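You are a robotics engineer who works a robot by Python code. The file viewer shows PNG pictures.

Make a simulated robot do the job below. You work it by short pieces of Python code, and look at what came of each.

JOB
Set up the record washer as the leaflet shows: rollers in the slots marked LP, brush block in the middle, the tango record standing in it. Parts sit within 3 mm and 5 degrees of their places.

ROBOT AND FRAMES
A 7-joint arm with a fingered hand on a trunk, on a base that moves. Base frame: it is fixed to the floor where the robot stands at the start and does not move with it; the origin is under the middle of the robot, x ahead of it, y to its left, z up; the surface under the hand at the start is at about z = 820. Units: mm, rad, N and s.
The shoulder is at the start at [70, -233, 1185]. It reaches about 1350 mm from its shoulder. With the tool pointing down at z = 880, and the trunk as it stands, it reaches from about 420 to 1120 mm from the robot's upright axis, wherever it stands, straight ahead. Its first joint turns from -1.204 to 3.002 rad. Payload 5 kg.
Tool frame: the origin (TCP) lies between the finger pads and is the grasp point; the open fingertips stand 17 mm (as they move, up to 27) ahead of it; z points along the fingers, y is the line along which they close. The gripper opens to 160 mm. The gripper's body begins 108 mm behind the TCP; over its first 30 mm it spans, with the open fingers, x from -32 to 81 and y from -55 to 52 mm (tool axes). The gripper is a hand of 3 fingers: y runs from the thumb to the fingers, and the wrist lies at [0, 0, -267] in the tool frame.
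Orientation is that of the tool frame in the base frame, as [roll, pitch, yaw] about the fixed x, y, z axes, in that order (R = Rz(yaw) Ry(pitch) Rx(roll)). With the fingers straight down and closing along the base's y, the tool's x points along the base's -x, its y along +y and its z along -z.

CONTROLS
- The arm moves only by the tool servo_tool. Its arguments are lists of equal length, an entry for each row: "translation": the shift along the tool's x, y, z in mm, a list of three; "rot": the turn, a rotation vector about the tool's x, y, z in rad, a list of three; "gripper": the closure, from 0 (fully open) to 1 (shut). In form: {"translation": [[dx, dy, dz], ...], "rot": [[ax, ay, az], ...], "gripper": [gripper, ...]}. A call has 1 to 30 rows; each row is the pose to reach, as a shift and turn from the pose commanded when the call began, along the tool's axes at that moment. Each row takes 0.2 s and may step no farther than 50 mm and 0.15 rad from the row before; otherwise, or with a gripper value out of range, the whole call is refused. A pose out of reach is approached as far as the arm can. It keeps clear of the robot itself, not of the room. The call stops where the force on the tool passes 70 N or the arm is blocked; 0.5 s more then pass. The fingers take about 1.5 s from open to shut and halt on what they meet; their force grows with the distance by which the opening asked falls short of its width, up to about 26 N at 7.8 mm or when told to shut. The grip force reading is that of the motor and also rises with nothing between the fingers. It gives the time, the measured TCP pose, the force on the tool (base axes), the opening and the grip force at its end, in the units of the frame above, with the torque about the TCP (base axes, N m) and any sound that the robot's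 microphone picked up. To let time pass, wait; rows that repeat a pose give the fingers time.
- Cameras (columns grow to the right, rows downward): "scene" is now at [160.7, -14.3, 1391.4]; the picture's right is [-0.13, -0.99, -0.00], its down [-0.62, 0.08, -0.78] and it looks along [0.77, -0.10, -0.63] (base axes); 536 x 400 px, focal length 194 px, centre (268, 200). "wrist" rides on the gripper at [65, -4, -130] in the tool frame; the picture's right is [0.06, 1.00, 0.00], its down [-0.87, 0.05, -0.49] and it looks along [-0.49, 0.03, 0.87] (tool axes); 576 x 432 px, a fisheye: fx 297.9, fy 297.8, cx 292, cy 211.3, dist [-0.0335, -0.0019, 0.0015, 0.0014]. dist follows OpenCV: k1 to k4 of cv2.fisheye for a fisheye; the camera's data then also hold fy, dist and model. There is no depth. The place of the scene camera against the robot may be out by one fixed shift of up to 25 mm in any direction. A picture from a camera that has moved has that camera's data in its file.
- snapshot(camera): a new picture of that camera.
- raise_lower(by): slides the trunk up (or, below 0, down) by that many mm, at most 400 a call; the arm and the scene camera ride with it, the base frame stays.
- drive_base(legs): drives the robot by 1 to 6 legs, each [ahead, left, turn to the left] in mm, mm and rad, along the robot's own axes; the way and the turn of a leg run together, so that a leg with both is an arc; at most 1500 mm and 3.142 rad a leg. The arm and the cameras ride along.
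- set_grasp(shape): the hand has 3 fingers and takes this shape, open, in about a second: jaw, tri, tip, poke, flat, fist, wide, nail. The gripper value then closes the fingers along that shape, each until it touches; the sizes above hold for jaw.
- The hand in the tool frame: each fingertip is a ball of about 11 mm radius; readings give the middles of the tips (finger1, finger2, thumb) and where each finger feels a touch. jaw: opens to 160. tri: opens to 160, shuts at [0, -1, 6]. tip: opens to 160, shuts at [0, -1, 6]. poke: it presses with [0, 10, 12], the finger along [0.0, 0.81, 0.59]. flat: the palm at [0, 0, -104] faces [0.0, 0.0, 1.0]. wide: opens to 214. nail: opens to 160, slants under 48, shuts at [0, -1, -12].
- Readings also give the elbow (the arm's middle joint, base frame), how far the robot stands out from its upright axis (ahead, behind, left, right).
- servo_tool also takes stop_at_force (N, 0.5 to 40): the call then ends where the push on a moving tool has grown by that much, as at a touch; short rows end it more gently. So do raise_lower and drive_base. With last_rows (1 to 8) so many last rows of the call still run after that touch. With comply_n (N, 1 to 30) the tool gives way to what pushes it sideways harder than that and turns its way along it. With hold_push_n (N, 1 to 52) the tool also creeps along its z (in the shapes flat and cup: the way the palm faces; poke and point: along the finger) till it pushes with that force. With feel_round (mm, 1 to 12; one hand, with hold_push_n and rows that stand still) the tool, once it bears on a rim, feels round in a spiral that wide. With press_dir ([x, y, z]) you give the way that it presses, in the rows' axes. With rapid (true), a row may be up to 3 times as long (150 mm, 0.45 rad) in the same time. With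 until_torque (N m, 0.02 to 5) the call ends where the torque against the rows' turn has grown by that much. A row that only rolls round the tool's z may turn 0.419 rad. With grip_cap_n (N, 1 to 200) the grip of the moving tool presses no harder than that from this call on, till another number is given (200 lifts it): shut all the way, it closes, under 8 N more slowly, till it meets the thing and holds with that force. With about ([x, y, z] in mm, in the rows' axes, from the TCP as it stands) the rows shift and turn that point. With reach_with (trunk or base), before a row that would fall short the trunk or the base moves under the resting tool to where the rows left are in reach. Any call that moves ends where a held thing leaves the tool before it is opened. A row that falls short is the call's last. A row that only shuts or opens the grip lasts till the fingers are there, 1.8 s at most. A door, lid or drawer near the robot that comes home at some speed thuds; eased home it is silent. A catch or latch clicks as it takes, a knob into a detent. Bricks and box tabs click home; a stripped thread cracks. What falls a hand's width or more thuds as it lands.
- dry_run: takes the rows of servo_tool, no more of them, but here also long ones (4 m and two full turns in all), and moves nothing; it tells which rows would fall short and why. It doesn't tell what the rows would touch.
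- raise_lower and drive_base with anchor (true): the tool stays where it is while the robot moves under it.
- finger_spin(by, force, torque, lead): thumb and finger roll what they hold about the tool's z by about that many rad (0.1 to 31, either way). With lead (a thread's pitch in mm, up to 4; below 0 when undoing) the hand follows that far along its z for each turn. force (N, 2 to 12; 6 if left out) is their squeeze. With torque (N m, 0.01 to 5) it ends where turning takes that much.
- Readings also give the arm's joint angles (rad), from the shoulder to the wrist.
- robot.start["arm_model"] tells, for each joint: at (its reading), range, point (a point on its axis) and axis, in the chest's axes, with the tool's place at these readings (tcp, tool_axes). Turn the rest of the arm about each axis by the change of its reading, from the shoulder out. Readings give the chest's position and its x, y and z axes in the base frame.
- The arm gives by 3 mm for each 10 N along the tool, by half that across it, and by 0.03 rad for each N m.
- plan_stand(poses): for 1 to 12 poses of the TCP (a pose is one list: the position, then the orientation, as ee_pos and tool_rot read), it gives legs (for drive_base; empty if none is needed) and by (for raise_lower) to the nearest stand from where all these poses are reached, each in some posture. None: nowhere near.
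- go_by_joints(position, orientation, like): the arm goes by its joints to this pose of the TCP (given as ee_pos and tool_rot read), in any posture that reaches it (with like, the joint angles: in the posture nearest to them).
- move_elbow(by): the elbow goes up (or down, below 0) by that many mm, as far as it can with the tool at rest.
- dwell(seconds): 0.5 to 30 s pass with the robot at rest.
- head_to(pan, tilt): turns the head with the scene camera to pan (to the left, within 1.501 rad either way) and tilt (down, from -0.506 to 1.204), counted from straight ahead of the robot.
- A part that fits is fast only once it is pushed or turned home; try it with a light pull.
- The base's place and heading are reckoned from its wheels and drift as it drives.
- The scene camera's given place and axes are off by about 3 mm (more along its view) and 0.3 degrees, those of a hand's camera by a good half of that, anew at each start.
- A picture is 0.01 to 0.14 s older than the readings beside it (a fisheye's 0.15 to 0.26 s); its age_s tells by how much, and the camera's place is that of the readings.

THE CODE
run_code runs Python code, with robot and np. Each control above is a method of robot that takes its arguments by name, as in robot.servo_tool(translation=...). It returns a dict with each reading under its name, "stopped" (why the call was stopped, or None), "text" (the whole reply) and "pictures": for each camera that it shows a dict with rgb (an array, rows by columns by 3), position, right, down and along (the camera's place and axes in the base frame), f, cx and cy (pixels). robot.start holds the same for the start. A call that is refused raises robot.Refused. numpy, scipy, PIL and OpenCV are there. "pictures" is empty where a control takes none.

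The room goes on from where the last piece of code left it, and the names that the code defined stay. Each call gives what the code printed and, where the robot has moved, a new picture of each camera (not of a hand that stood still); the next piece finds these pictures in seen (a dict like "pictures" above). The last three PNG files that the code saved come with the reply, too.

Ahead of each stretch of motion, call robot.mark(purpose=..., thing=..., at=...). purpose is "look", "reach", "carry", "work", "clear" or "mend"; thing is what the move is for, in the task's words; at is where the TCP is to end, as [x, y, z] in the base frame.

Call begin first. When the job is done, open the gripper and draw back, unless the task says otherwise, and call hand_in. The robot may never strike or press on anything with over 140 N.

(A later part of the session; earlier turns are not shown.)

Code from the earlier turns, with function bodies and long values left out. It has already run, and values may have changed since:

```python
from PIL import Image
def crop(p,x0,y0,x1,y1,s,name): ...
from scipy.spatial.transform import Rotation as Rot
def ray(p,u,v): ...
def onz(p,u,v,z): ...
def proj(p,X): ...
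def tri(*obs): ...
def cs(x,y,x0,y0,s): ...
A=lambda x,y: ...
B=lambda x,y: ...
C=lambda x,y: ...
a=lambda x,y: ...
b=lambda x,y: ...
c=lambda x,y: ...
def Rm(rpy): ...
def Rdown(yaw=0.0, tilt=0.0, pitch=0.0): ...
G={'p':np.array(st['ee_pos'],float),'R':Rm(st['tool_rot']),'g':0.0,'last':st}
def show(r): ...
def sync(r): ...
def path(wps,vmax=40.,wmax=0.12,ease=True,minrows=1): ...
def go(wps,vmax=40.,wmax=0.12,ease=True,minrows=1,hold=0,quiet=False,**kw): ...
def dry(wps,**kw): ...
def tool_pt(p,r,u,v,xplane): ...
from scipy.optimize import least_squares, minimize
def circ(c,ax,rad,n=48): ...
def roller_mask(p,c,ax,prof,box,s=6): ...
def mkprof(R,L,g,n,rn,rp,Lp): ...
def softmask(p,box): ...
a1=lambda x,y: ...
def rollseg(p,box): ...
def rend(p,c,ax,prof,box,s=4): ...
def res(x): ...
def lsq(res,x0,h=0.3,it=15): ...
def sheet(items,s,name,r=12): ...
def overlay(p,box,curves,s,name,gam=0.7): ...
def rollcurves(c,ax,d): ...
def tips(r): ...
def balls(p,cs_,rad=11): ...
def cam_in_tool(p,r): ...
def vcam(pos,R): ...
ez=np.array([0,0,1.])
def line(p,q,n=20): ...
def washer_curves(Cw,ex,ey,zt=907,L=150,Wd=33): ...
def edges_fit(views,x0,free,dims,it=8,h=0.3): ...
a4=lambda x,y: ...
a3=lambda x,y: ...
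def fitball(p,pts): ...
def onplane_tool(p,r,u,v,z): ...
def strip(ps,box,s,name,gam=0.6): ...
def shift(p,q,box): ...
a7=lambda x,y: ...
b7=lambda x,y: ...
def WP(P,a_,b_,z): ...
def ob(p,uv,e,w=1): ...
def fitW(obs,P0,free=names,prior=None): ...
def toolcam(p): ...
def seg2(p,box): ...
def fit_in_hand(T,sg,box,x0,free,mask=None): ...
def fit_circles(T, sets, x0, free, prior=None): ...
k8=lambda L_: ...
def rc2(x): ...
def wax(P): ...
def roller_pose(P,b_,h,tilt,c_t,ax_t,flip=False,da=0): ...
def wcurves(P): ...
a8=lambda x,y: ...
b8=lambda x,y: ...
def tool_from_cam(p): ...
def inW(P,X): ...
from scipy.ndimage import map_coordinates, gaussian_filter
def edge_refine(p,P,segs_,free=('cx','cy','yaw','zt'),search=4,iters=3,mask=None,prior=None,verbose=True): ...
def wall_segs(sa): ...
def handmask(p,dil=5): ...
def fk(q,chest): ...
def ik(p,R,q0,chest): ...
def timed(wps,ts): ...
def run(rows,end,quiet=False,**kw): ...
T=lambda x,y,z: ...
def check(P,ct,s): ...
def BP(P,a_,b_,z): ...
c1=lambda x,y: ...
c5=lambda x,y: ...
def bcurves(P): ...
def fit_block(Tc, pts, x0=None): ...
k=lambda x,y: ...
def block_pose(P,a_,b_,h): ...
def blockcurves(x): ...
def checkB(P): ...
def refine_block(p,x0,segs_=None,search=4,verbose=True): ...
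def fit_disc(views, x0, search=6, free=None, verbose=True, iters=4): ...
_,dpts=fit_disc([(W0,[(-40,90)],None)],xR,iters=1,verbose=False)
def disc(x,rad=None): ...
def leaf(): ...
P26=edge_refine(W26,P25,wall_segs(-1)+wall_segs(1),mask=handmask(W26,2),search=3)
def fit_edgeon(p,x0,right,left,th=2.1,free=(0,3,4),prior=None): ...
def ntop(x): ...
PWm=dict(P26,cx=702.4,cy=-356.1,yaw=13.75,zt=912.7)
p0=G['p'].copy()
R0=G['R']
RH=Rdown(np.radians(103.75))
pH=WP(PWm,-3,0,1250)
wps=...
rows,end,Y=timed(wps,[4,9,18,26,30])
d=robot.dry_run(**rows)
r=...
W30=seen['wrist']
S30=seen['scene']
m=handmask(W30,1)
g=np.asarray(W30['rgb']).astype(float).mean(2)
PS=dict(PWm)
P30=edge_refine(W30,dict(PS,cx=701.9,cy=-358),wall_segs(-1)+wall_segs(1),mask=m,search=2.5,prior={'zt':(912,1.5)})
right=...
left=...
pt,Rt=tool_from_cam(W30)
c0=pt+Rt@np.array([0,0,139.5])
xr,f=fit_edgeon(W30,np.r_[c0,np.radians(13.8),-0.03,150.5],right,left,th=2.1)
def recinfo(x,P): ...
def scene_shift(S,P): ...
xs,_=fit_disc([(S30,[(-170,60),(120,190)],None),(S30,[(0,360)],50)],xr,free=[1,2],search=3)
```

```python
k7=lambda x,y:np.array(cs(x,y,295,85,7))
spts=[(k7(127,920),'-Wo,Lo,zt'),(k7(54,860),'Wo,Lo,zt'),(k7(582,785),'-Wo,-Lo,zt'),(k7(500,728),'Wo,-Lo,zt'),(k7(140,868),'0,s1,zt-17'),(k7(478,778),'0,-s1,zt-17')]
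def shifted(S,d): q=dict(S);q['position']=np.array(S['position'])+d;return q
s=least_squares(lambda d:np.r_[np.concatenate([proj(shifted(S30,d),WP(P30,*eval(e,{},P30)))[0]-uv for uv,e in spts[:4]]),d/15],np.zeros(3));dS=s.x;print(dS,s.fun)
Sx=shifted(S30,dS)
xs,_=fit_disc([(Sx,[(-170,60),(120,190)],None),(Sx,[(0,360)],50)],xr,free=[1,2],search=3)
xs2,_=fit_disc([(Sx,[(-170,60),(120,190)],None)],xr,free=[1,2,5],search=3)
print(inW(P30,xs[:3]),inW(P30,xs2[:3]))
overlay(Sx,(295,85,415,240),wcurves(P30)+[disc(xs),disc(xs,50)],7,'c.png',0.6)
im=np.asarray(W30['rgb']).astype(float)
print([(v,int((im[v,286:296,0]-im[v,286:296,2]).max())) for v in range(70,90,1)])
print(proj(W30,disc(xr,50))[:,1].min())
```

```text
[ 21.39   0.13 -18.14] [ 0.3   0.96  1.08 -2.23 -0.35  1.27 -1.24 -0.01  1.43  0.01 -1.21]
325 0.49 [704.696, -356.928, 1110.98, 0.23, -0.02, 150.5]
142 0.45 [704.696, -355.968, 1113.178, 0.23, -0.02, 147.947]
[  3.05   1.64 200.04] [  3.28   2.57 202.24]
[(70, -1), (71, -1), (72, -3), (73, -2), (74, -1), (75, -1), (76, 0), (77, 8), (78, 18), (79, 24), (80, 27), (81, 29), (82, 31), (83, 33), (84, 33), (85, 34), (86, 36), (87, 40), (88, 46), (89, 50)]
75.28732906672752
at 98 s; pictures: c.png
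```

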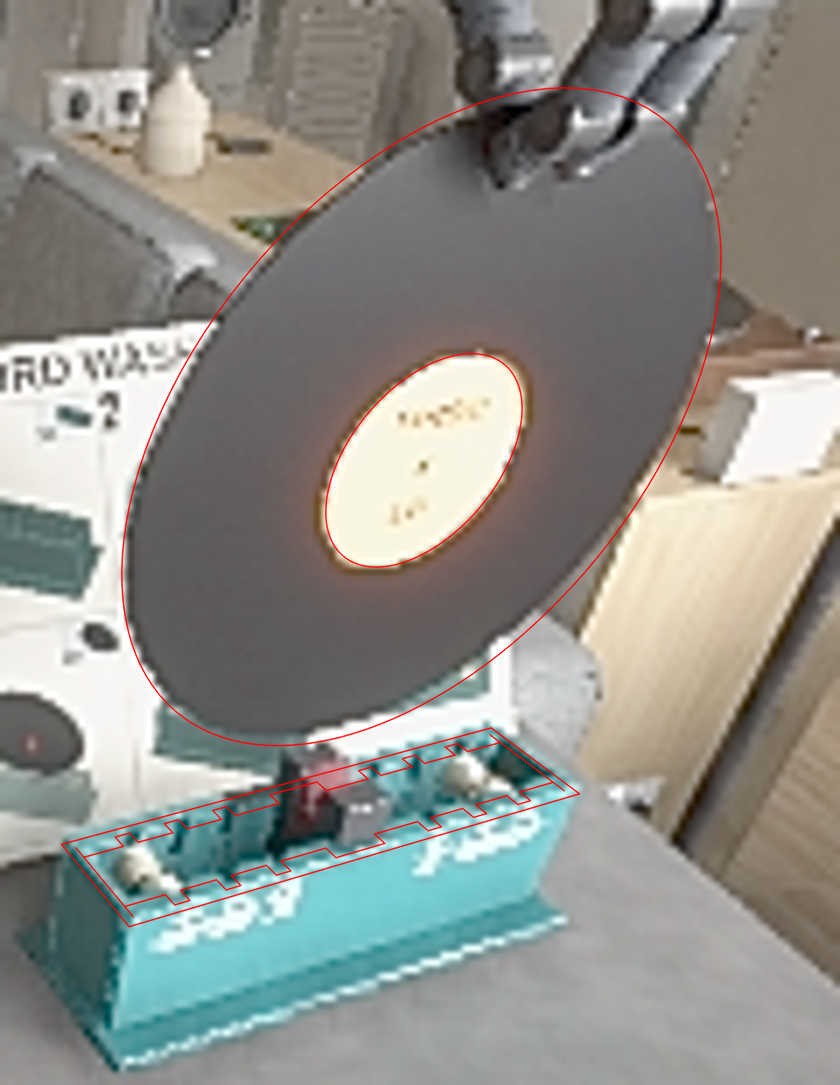

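```python
ex,ey=wax(P30);n,top=ntop(xr)
piv=G['p']+G['R']@(Rt.T@(top-pt))
dR=Rot.from_rotvec(0.0202*ey+np.radians(0.75)*ez).as_matrix()
R1=dR@G['R'];p1=piv+dR@(G['p']-piv)-0.2*ex-2.3*ey-18*ez
rec_t=Rt.T@(xr[:3]-pt)+np.array([0,0,0.]);n_t=Rt.T@n
r=go([(p1,R1,1)],vmax=4,wmax=0.006,stop_at_force=4)
def rec_edges(p,x):
    g=gaussian_filter(np.sqrt(np.asarray(p['rgb']).astype(float).mean(2)+2),(0.8,0.3))
    n_=ntop(x)[0];R_=[];L_=[]
    cur=[proj(p,dpts(np.r_[x[:3]+s*n_*1.05,x[3:]],np.linspace(0,2*np.pi,360))) for s in(1,-1)]
    for v in list(range(4,140,6))+list(range(240,291,5)):
        us=[]
        for q in cur:
            d=q[:,1]-v;i=np.where(d[:-1]*d[1:]<=0)[0];us+=list(q[i,0]+(q[i+1,0]-q[i,0])*d[i]/(d[i]-d[i+1]))
        if not us: continue
        for u0,lst,sg in((max(us),R_,1),(min(us),L_,0)):
            s_=np.arange(-2.2,2.21,0.1);pr=map_coordinates(g,[np.full_like(s_,v),u0+s_],order=3);d=np.gradient(pr)*10
            d=d if sg else np.abs(d);i=np.argmax(d)
            if 0<i<len(s_)-1 and d[i]>(0.8 if sg else 0.35): lst.append((u0+s_[i],v))
    return R_,L_
def checkR(P,x_prev_t):
    Wn=robot.snapshot(camera='wrist')['pictures']['wrist']
    m=handmask(Wn,1);m[:,284:309]=True
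    Pn=edge_refine(Wn,P,wall_segs(-1)+wall_segs(1),mask=m,search=3,prior={'zt':(912,1.5)})
    pt,Rt=tool_from_cam(Wn);c_=pt+Rt@x_prev_t[0];n_=Rt@x_prev_t[1]
    x=np.r_[c_,np.arctan2(n_[1],n_[0]),-np.arcsin(n_[2]),150.5]
    for it in range(2):
        R_,L_=rec_edges(Wn,x);x,f=fit_edgeon(Wn,x,R_,L_)
    print(len(R_),len(L_),np.abs(f).mean().round(2));recinfo(x,Pn)
    overlay(Wn,(250,0,340,200),wcurves(Pn)+[disc(x)],5,'t1.png',0.5);overlay(Wn,(250,0,340,200),[],5,'t2.png',0.5)
    Image.fromarray(np.hstack([np.array(Image.open('t1.png')),np.array(Image.open('t2.png'))])).save('a.png')
    import os;os.remove('t1.png');os.remove('t2.png')
    return Wn,Pn,x,(Rt.T@(x[:3]-pt),Rt.T@ntop(x)[0])
W31,P31,xr,rt=checkR(P30,(rec_t,n_t))
```

```text
stopped None
  time_s 99.8
  ee_pos [701.1, -359.0, 1231.7]
  tool_rot [3.117, -0.002, -1.32]
  force [-0.1, 0.0, -1.6]
  moment [-0.01, -0.04, 0.0]
  opening 0.0
  grasp_force 12.0
  fingertips [[14.4, 9.9, 6.1], [-15.1, 8.5, 6.9], [0.4, -11.4, 4.1]]
  joint angles [2.737, 0.569, -2.553, 1.747, -1.314, 0.86, -1.026]
  elbow [289.3, -516.9, 1615.6]
  trunk travel left (down, up) [-573.0, 367.0]
  * touch [[15.2, 1.1, 6.5], [-15.3, 0.3, 6.2], [0.1, -2.0, 4.7]]
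  * joints allow a turn about the tool's z of [4.014, -1.92]
128 edge pts, mean err 0.31 {'cx': 701.87, 'cy': -358.85, 'yaw': 13.96, 'zt': 911.8}
34 13 0.78
top [ -1.48   0.09 330.78] centre [ -0.71   0.08 180.28] bottom [ 0.06  0.08 29.78] yaw off deg -0.42 lean deg -0.29
at 100 s; pictures: scene, wrist, a.png
```

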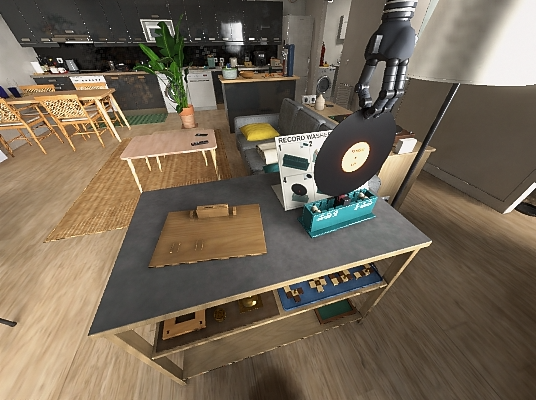

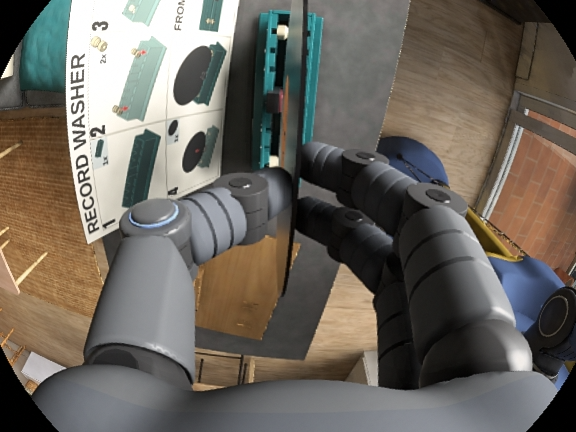

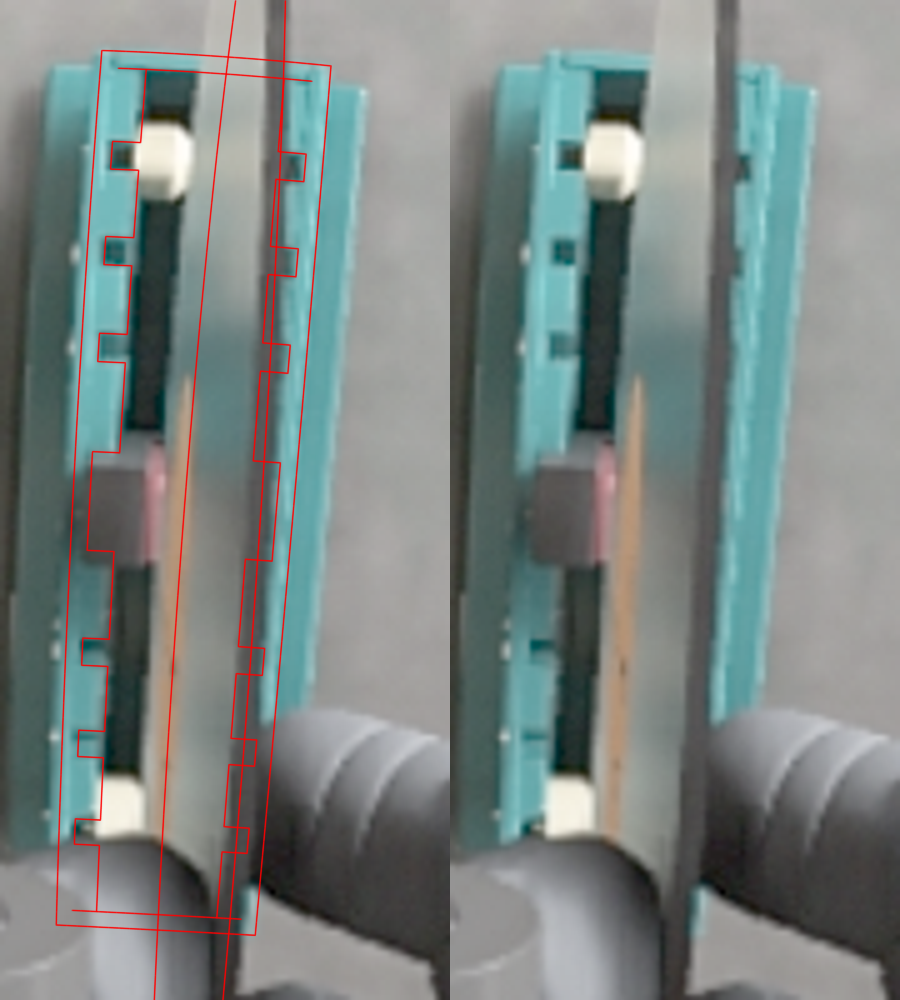

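```python
g=np.asarray(W31['rgb']).astype(float).mean(2)
for v in (3,8,20,45,60,80,120,135,150,215,240,255,270,280,290): print(v,g[v,272:314].astype(int).tolist())
pt,Rt=tool_from_cam(W31);c_=pt+Rt@rt[0];n_=Rt@rt[1]
x=np.r_[c_,np.arctan2(n_[1],n_[0]),-0.025,150.5];x[:3]+=3.0*wax(P31)[0]
for it in range(3):
    R_,L_=rec_edges(W31,x);x,f=fit_edgeon(W31,x,R_,L_);print(len(R_),len(L_),np.abs(f).mean().round(2));recinfo(x,P31)
overlay(W31,(250,0,340,300),[disc(x)],3.5,'a.png',0.5)
```

```text
3 [118, 118, 118, 116, 117, 117, 118, 117, 115, 113, 111, 111, 109, 109, 109, 111, 111, 114, 115, 127, 135, 132, 132, 132, 133, 131, 130, 129, 129, 132, 122, 65, 38, 42, 41, 61, 104, 116, 113, 113, 113, 113]
8 [107, 107, 109, 108, 108, 108, 107, 108, 111, 111, 112, 113, 114, 113, 112, 113, 113, 113, 116, 141, 137, 136, 134, 134, 135, 134, 132, 131, 132, 135, 131, 49, 47, 50, 48, 71, 103, 115, 110, 109, 107, 108]
20 [114, 114, 113, 113, 124, 98, 47, 15, 14, 17, 17, 18, 17, 19, 19, 14, 33, 81, 122, 117, 113, 114, 114, 116, 117, 117, 117, 118, 119, 124, 109, 55, 36, 38, 35, 59, 112, 115, 114, 85, 103, 117]
45 [110, 111, 116, 114, 91, 48, 9, 8, 9, 9, 10, 9, 6, 15, 64, 97, 103, 101, 100, 100, 101, 99, 99, 101, 103, 106, 107, 109, 113, 100, 66, 33, 36, 36, 36, 91, 110, 109, 106, 109, 145, 94]
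60 [110, 121, 131, 68, 18, 5, 6, 8, 10, 9, 8, 7, 23, 52, 71, 70, 71, 73, 74, 75, 74, 75, 76, 79, 82, 83, 84, 87, 84, 59, 29, 30, 30, 29, 67, 91, 87, 105, 115, 108, 93, 85]
80 [121, 96, 59, 24, 4, 5, 7, 6, 5, 4, 7, 48, 63, 67, 78, 102, 74, 62, 57, 58, 55, 54, 55, 54, 55, 54, 54, 54, 44, 29, 30, 30, 29, 46, 78, 104, 107, 105, 91, 81, 82, 83]
120 [19, 11, 10, 15, 15, 14, 13, 11, 44, 67, 78, 89, 90, 85, 82, 79, 75, 73, 70, 71, 67, 65, 63, 61, 59, 56, 36, 27, 27, 25, 25, 54, 90, 110, 93, 84, 84, 84, 83, 83, 102, 118]
135 [9, 7, 8, 10, 9, 7, 14, 37, 84, 94, 92, 88, 71, 81, 85, 83, 83, 79, 77, 74, 73, 71, 69, 68, 67, 39, 29, 29, 28, 26, 64, 106, 128, 77, 75, 76, 78, 76, 84, 113, 121, 85]
150 [2, 6, 8, 7, 5, 9, 49, 109, 114, 99, 92, 91, 92, 93, 93, 89, 84, 80, 76, 72, 68, 64, 64, 56, 33, 26, 26, 26, 26, 27, 29, 34, 38, 45, 51, 56, 59, 63, 70, 79, 88, 90]
215 [88, 87, 84, 82, 83, 76, 74, 73, 72, 71, 70, 68, 64, 64, 62, 61, 58, 56, 49, 34, 10, 9, 11, 9, 3, 1, 1, 1, 2, 2, 2, 2, 5, 5, 7, 9, 8, 7, 6, 7, 8, 8]
240 [111, 112, 112, 110, 103, 91, 90, 88, 87, 86, 85, 84, 85, 84, 82, 80, 76, 24, 5, 4, 10, 57, 80, 87, 84, 80, 80, 81, 79, 83, 84, 83, 83, 83, 83, 85, 88, 89, 90, 91, 89, 74]
255 [99, 99, 97, 95, 84, 82, 80, 81, 80, 80, 78, 78, 78, 77, 76, 57, 8, 4, 7, 38, 115, 111, 112, 123, 141, 88, 74, 78, 82, 81, 80, 79, 78, 79, 77, 80, 78, 78, 77, 77, 76, 76]
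270 [91, 90, 90, 91, 83, 75, 71, 72, 72, 70, 69, 72, 74, 43, 20, 5, 9, 53, 71, 73, 70, 71, 72, 74, 72, 72, 71, 72, 72, 73, 73, 74, 73, 74, 74, 74, 74, 75, 77, 75, 75, 77]
280 [89, 89, 91, 93, 88, 75, 68, 69, 70, 69, 70, 64, 28, 11, 6, 21, 65, 70, 71, 70, 70, 70, 69, 70, 68, 69, 67, 68, 68, 69, 70, 71, 70, 70, 71, 70, 70, 69, 68, 68, 68, 68]
290 [82, 83, 84, 89, 90, 79, 69, 67, 68, 65, 43, 9, 7, 26, 48, 64, 64, 63, 63, 64, 64, 63, 62, 61, 61, 62, 63, 64, 62, 63, 61, 61, 61, 63, 64, 63, 63, 62, 62, 62, 62, 63]
33 33 0.38
top [ -1.78   0.12 330.73] centre [  2.21   0.1  180.28] bottom [ 6.2   0.08 29.83] yaw off deg -0.27 lean deg -1.52
33 33 0.38
top [ -1.78   0.12 330.73] centre [  2.22   0.1  180.28] bottom [ 6.21  0.08 29.83] yaw off deg -0.27 lean deg -1.52
33 33 0.38
top [ -1.78   0.12 330.73] centre [  2.22   0.1  180.28] bottom [ 6.21  0.08 29.83] yaw off deg -0.28 lean deg -1.52
at 100 s; pictures: a.png
```

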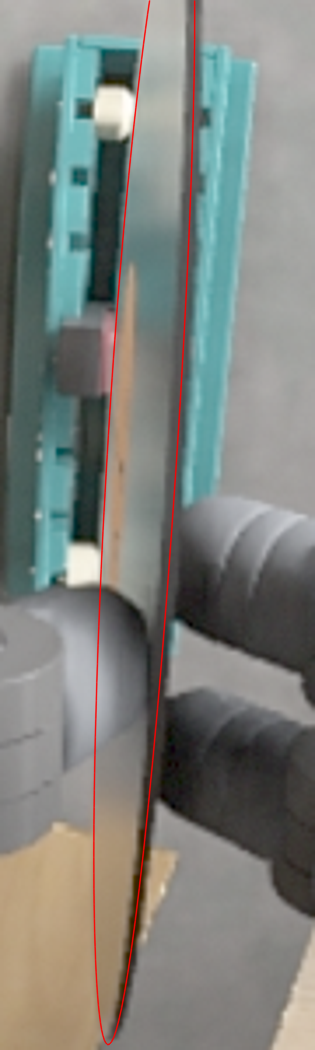

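```python
ex,ey=wax(P31);p0=G['p'].copy();R0=G['R']
R1=Rot.from_rotvec(np.radians(0.25)*ez).as_matrix()@R0
rows,end,Y=timed([(p0-5.6*ex-3*ez,R1,1),(p0-5.4*ex-17*ez,R1,1),(p0-2.5*ex-34*ez,R1,1)],[4,8,12])
r=run(rows,end,stop_at_force=2.5)
rt=(Rt.T@(x[:3]-pt),Rt.T@ntop(x)[0])
def checkR(P,x_prev_t):
    Wn=robot.snapshot(camera='wrist')['pictures']['wrist']
    m=handmask(Wn,1);m[:,280:309]=True
    Pn=edge_refine(Wn,P,wall_segs(-1)+wall_segs(1),mask=m,search=3,prior={'zt':(912,1.5)})
    pt,Rt=tool_from_cam(Wn);c_=pt+Rt@x_prev_t[0];n_=Rt@x_prev_t[1];best=None
    for dl in(-0.02,-0.01,0,0.01,0.02,0.03,0.04):
        x=np.r_[c_-dl*133*wax(Pn)[0],np.arctan2(n_[1],n_[0]),-np.arcsin(n_[2])+dl,150.5]
        for it in range(2):
            R_,L_=rec_edges(Wn,x);x,f=fit_edgeon(Wn,x,R_,L_)
        sc=(np.abs(f)<0.6).sum()
        if best is None or sc>best[0]: best=(sc,x,len(R_),len(L_),np.abs(f).mean())
    x=best[1];print(best[0],best[2:]);recinfo(x,Pn)
    overlay(Wn,(245,0,345,200),wcurves(Pn)+[disc(x)],5,'t1.png',0.5);overlay(Wn,(245,0,345,200),[],5,'t2.png',0.5)
    Image.fromarray(np.hstack([np.array(Image.open('t1.png')),np.array(Image.open('t2.png'))])).save('a.png')
    import os;os.remove('t1.png');os.remove('t2.png')
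    return Wn,Pn,x,(Rt.T@(x[:3]-pt),Rt.T@ntop(x)[0])
W32,P32,xr,rt=checkR(P31,rt)
crop(robot.snapshot(camera='scene')['pictures']['scene'],295,120,415,240,7,'b.png')
```

```text
max step 5.7 0.001 0.001
  stopped None
  time_s 102.6
  ee_pos [697.8, -359.5, 1198.9]
  tool_rot [3.115, 0.001, -1.311]
  force [0.2, 0.0, -1.3]
  moment [-0.01, 0.0, 0.0]
  opening 0.0
  grasp_force 12.0
  fingertips [[14.4, 9.9, 6.1], [-15.1, 8.5, 6.9], [0.4, -11.4, 4.1]]
  joint angles [2.709, 0.606, -2.538, 1.796, -1.286, 0.808, -0.986]
  elbow [296.0, -531.5, 1602.5]
  trunk travel left (down, up) [-573.0, 367.0]
  * touch [[15.7, 1.5, 5.9], [-15.1, 1.1, 5.9], [0.1, -1.7, 4.7]]
  * joints allow a turn about the tool's z of [4.014, -1.92]
112 edge pts, mean err 0.45 {'cx': 702.3, 'cy': -357.1, 'yaw': 14.11, 'zt': 912.18}
50 (34, 30, np.float64(0.44202130235744086))
top [ -4.29  -0.48 297.72] centre [ -0.67  -0.48 147.26] bottom [ 2.96 -0.48 -3.19] yaw off deg 0.03 lean deg -1.38
at 103 s; pictures: scene, wrist, a.png, b.png
```

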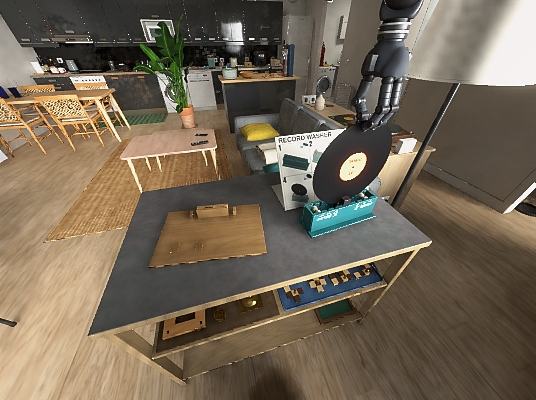

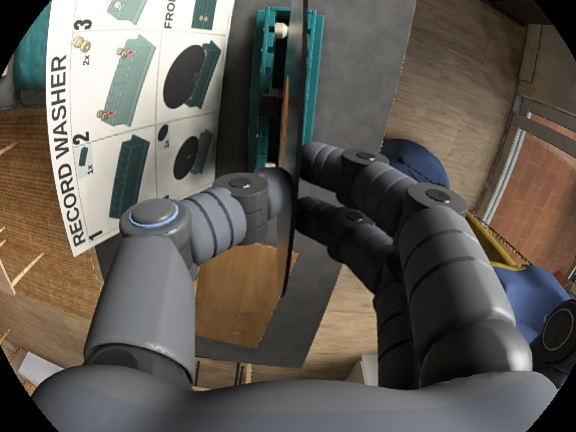

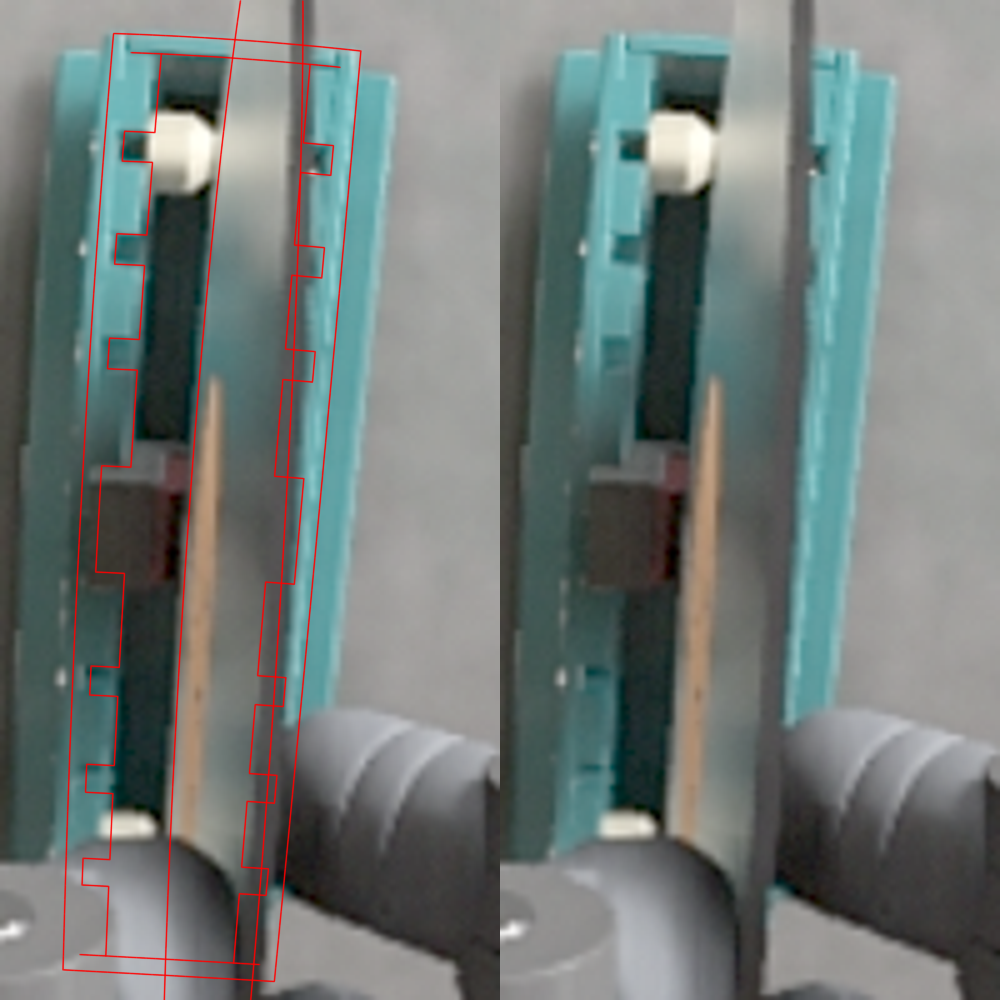

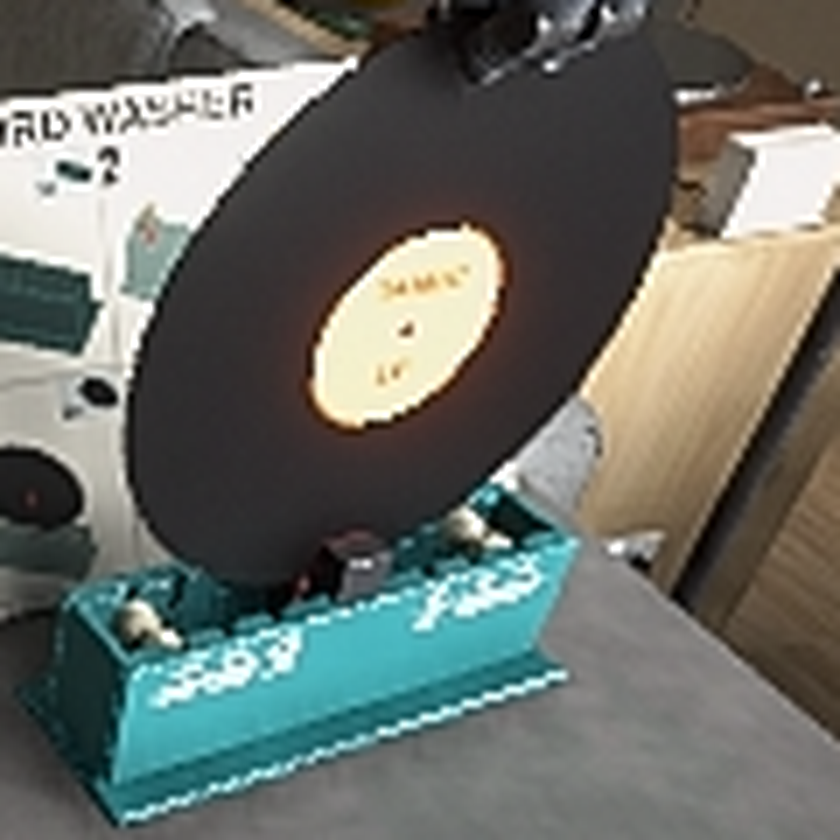

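```python
ex,ey=wax(P32);p0=G['p'].copy();R0=G['R']
r=go([(p0+3.5*ex-16*ez,R0,1),(p0+4.6*ex-32*ez,R0,1),(p0+4.6*ex-60*ez,R0,1)],vmax=3.5,ease=False,stop_at_force=3.0)
W33,P33,xr,rt=checkR(P32,rt)
crop(robot.snapshot(camera='scene')['pictures']['scene'],295,120,415,240,7,'b.png')
```

```text
(synced)
  stopped stopped in row 16: the force on the tool changed by as much as was asked; the commanded pose now lies on the row's line, as far along as the tool got
  time_s 106.4
  ee_pos [701.5, -359.6, 1150.4]
  tool_rot [3.115, 0.003, -1.311]
  force [0.2, -0.4, -0.8]
  moment [0.02, 0.03, 0.02]
  opening 0.0
  grasp_force 11.8
  fingertips [[14.4, 9.9, 6.1], [-15.1, 8.5, 6.9], [0.0, -10.4, 4.5]]
  joint angles [2.627, 0.668, -2.471, 1.834, -1.295, 0.714, -0.942]
  elbow [319.4, -563.0, 1563.8]
  trunk travel left (down, up) [-573.0, 367.0]
  * touch [[15.3, 1.2, 5.9], [-14.0, 0.8, 5.7], [-0.3, -0.6, 4.1]]
  * joints allow a turn about the tool's z of [3.84, -2.094]
  * stopped in row 16 the force on the tool changed by as much as was asked; the commanded pose now lies on the row's line, as far along as the tool got
165 edge pts, mean err 0.4 {'cx': 699.91, 'cy': -358.41, 'yaw': 14.15, 'zt': 911.01}
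44 (28, 32, np.float64(0.44689558246503225))
top [  0.47  -0.98 248.42] centre [ 1.4  -0.98 97.93] bottom [  2.33  -0.99 -52.57] yaw off deg -0.29 lean deg -0.35
at 106 s; pictures: scene, wrist, a.png, b.png
```

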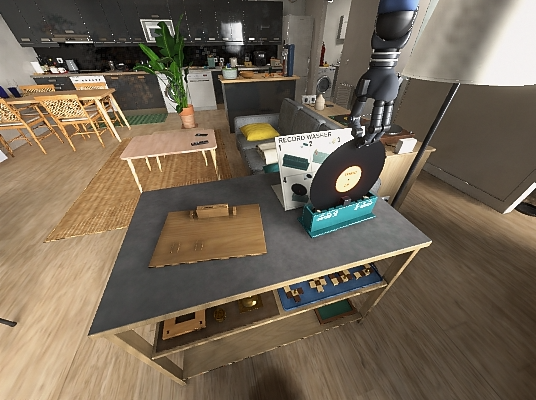

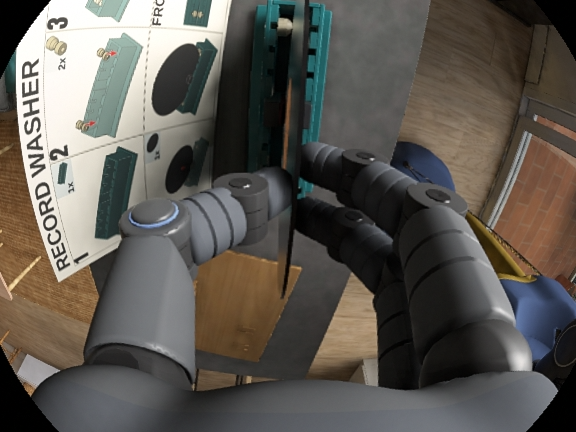

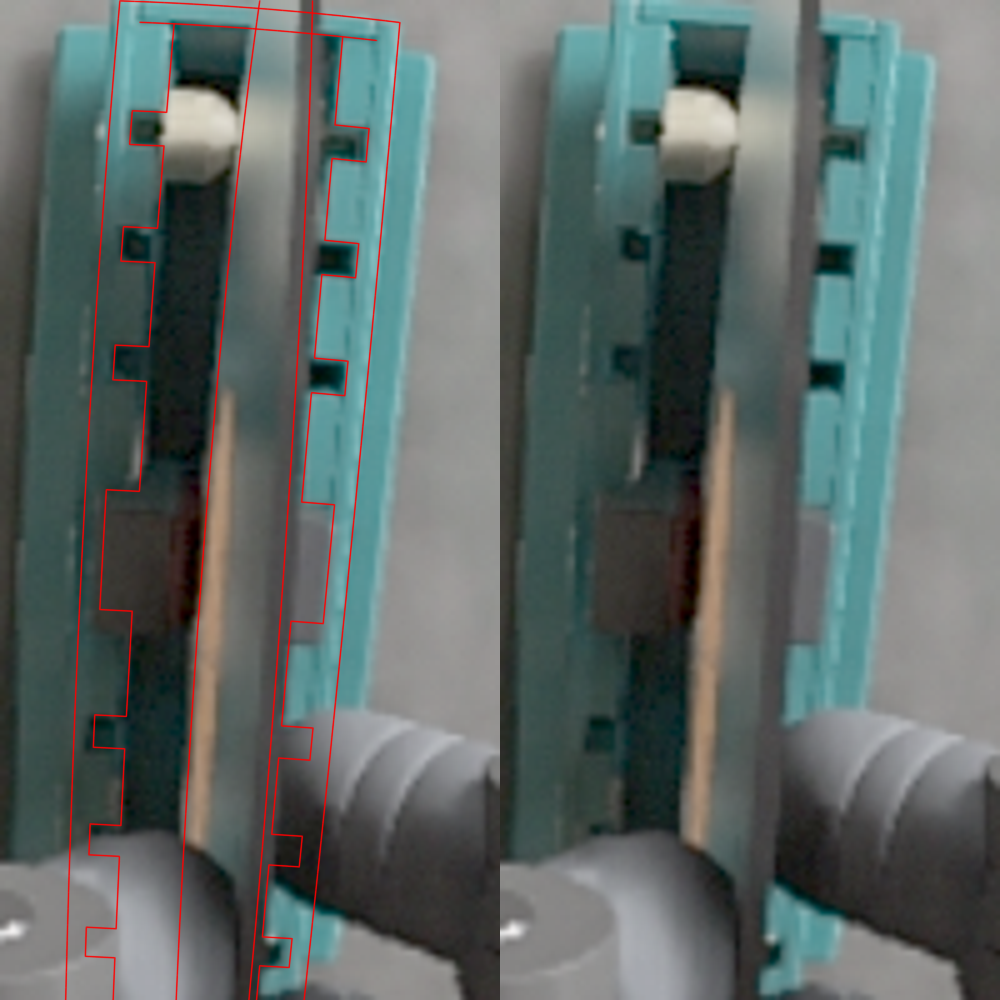

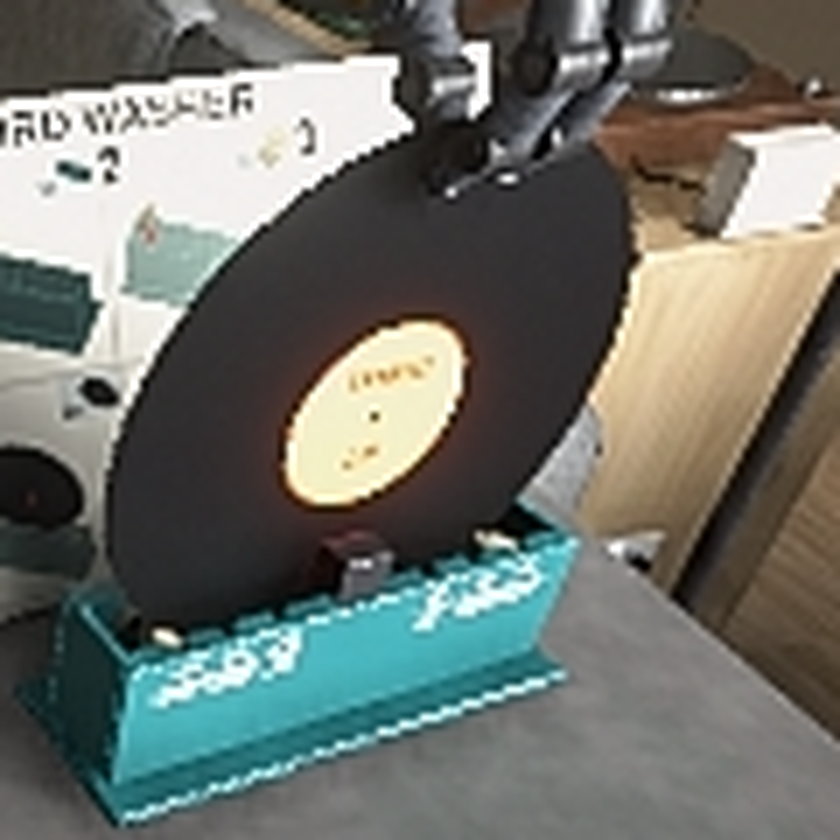

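```python
r=go([(G['p']-1.2*ez,G['R'],1)],vmax=1,ease=False,hold=3,quiet=True)
print(r['ee_pos'],r.get('mean force'),r['stopped'])
```

```text
[702.3, -359.8, 1149.1] [0.38, -0.63, 0.85] None
at 107 s; pictures: scene, wrist
```

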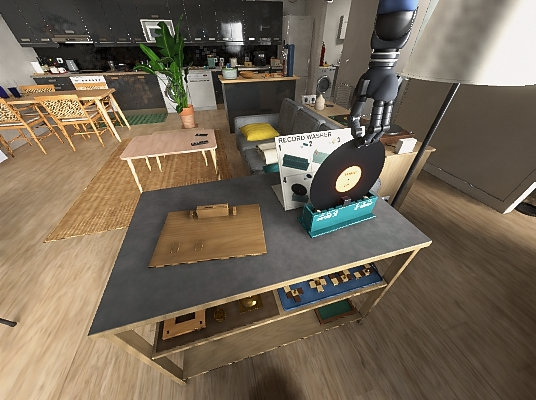

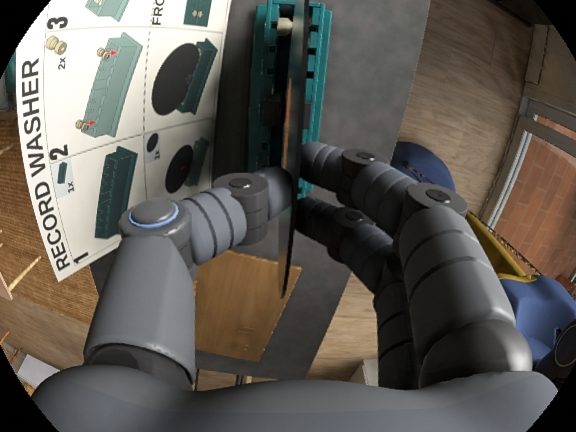

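```python
robot.mark(purpose='clear',thing='tango record',at=[690,-360,1230])
gs=[0.97,0.94,0.9,0.85,0.8,0.76]
r=robot.servo_tool(translation=[[0,0,0]]*6,rot=[[0,0,0]]*6,gripper=gs);G['g']=gs[-1];show(r)
W34,P34,xr,rt=checkR(P33,rt)
```

```text
stopped None
  time_s 110.2
  ee_pos [702.3, -359.6, 1148.7]
  tool_rot [3.115, 0.001, -1.311]
  force [-0.2, 0.5, -0.1]
  moment [-0.04, -0.02, 0.04]
  opening 39.2
  grasp_force 0.1
  fingertips [[15.6, 30.3, 6.3], [-14.7, 29.9, 6.5], [-0.6, -30.8, 5.1]]
  joint angles [2.625, 0.668, -2.47, 1.836, -1.295, 0.712, -0.941]
  elbow [319.3, -561.2, 1566.1]
  trunk travel left (down, up) [-573.0, 367.0]
  * mean force [0.04, -0.37, 0.36]
  * joints allow a turn about the tool's z of [3.84, -2.094]
197 edge pts, mean err 0.48 {'cx': 701.66, 'cy': -358.34, 'yaw': 13.91, 'zt': 912.81}
46 (28, 32, np.float64(0.4433974092067236))
top [  0.27  -0.52 246.8 ] centre [ 1.16 -0.52 96.3 ] bottom [  2.06  -0.52 -54.2 ] yaw off deg 0.09 lean deg -0.34
at 110 s; pictures: scene, wrist, a.png
```

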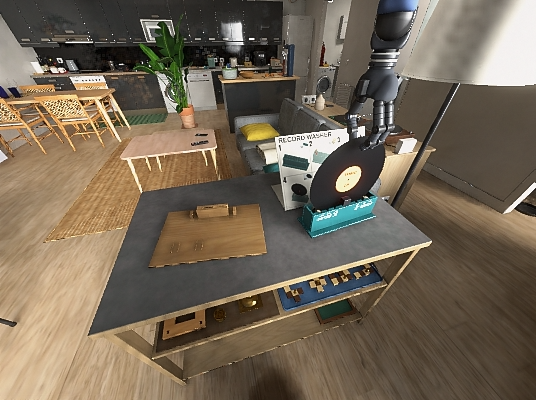

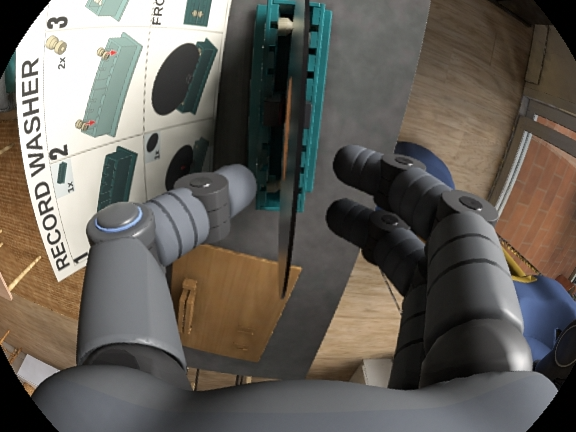

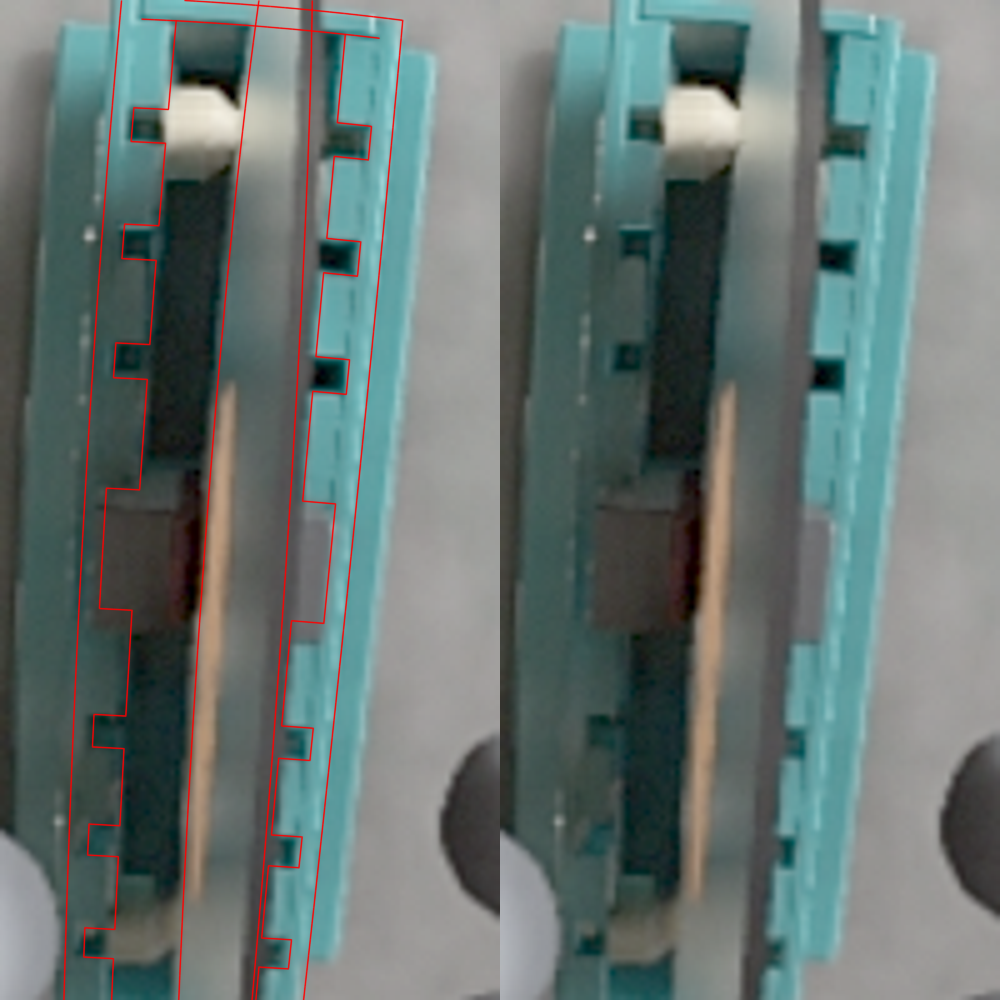

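```python
p0=G['p'].copy();R0=G['R'];ex,ey=wax(P34)
robot.mark(purpose='clear',thing='tango record',at=(p0+100*ez-110*ex).round().tolist())
rows,end,Y=timed([(p0+52*ez,R0,0.68),(p0+92*ez-45*ex,R0,0.3),(p0+100*ez-110*ex,R0,0.0)],[4,8,12])
d=robot.dry_run(**rows);print(d['text'])
if 'every row is in reach' in d['text']: r=run(rows,end)
```

```text
max step 21.7 0.0 0.0
every row is in reach
fingertips at the last pose, as now bent (base frame): [[569.0, -407.0, 1242.0], [562.0, -378.0, 1242.0], [624.0, -377.0, 1242.0]]
  stopped None
  time_s 113.1
  ee_pos [596.5, -384.7, 1248.0]
  tool_rot [3.117, -0.002, -1.31]
  force [-0.1, -0.7, 0.1]
  moment [0.0, 0.0, 0.05]
  opening 147.5
  grasp_force 0.1
  fingertips [[15.5, 87.9, 6.6], [-15.2, 87.6, 6.2], [0.3, -89.5, 5.0]]
  joint angles [2.871, 0.73, -2.487, 1.937, -1.468, 0.833, -1.028]
  elbow [214.6, -589.6, 1595.2]
  trunk travel left (down, up) [-573.0, 367.0]
  * joints allow a turn about the tool's z of [4.014, -1.92]
at 113 s; pictures: scene, wrist
```

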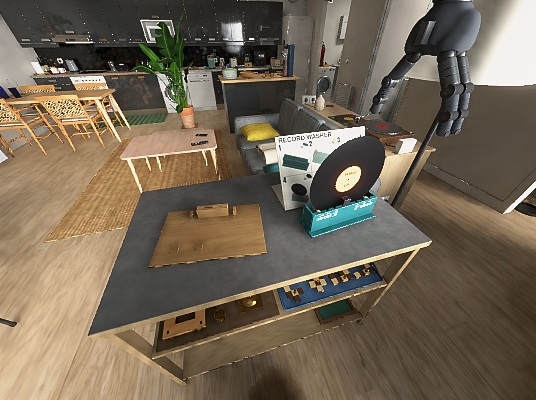

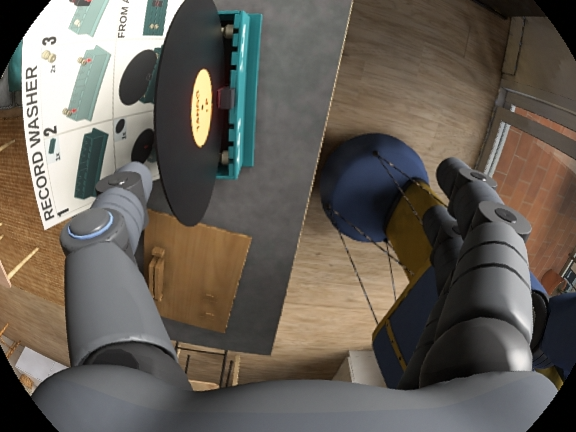

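```python
W35=seen['wrist'];S35=seen['scene']
m=handmask(W35,1)
P35=edge_refine(W35,P34,wall_segs(-1)+[('-Wo,-Lo,zt','-Wo,Lo,zt',0)],mask=m,search=3,prior={'zt':(912,1.0)})
xe,_=fit_disc([(W35,[(-60,60),(80,150),(215,250)],None),(W35,[(0,360)],50)],np.r_[WP(P35,0,0,P35['zt']+97.5),np.radians(P35['yaw']),0,150.5],free=[0,1,2,3,4],search=3)
recinfo(xe,P35)
ex,ey=wax(P35)
cv=wcurves(P35)[:1]+[disc(xe),disc(xe,50)]
for sg in(1,-1): cv+=rollcurves(WP(P35,0,sg*P35['s1'],P35['zt']-17.3),ex,[11.95,18.9,8,0,0,4,26.5])[3:5]
overlay(W35,(140,0,280,230),cv,4.5,'a.png',0.55)
crop(S35,265,115,405,245,7,'b.png')
Image.fromarray(np.rot90(np.asarray(W35['rgb']).astype(np.uint8)[0:240,10:280],-1)).resize((960,1080),Image.LANCZOS).save('c.png')
```

```text
323 edge pts, mean err 0.35 {'cx': 703.04, 'cy': -358.65, 'yaw': 13.78, 'zt': 911.91}
288 0.38 [700.866, -359.129, 1009.011, 0.243, 0.008, 150.5]
top [ -1.03   0.06 247.6 ] centre [-2.22  0.06 97.1 ] bottom [ -3.41   0.05 -53.39] yaw off deg 0.16 lean deg 0.45
at 113 s; pictures: a.png, b.png, c.png
```

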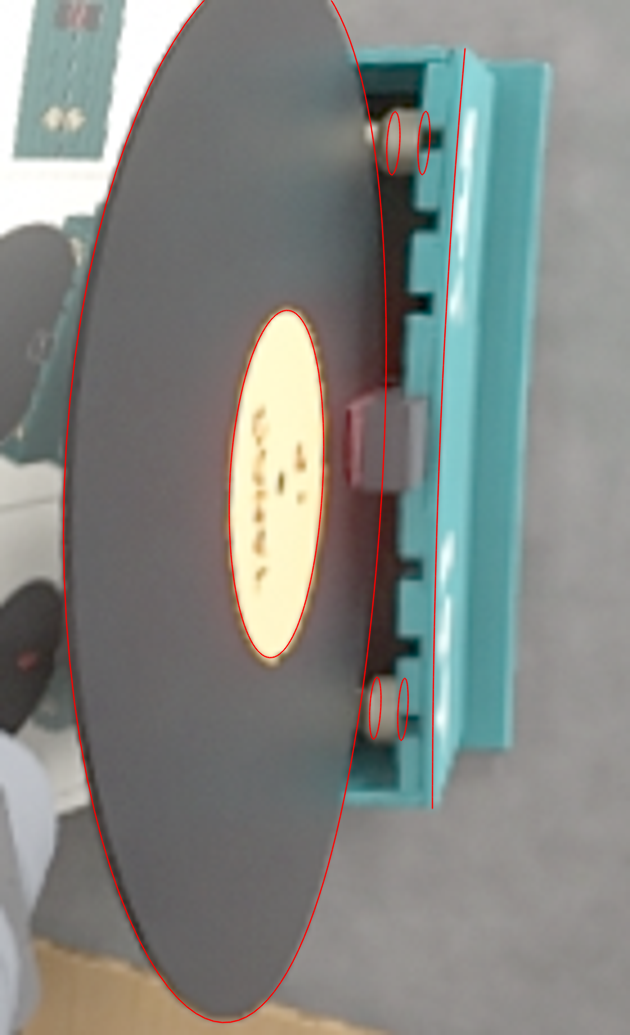

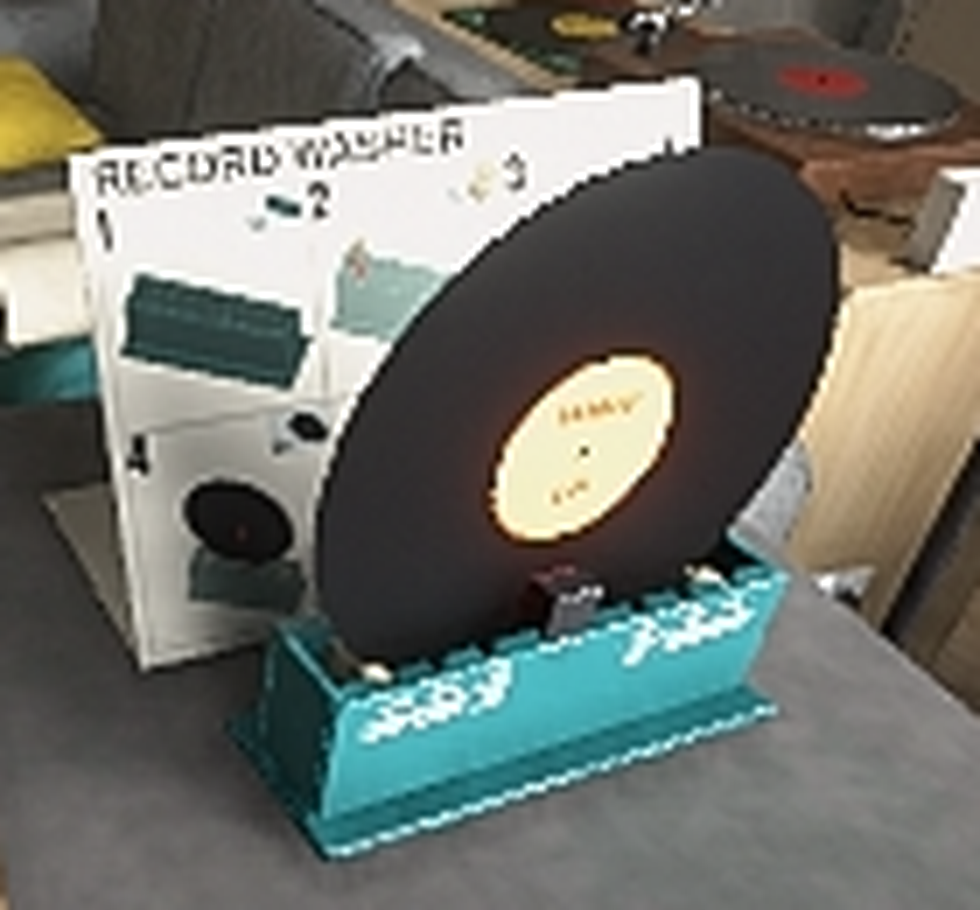

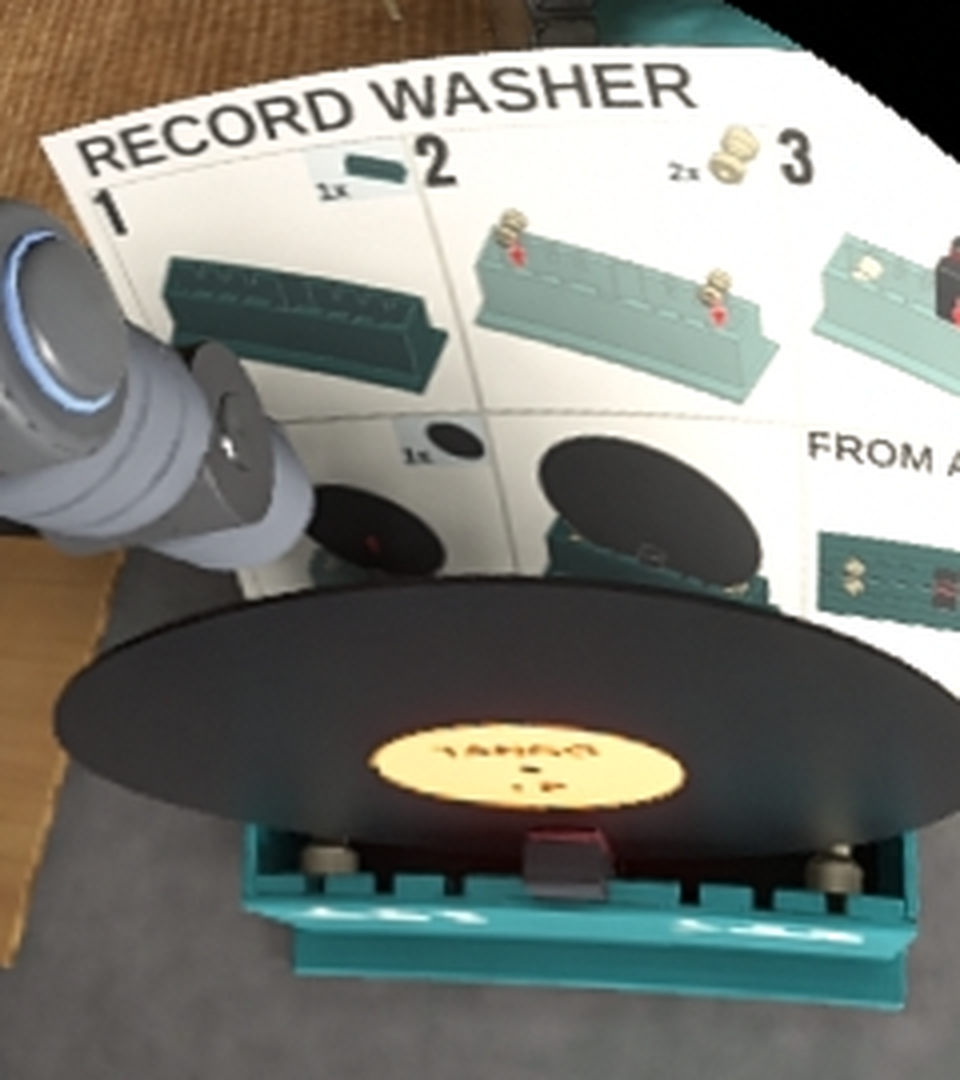

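Request:
hand_in()

```text
Handed in.
```

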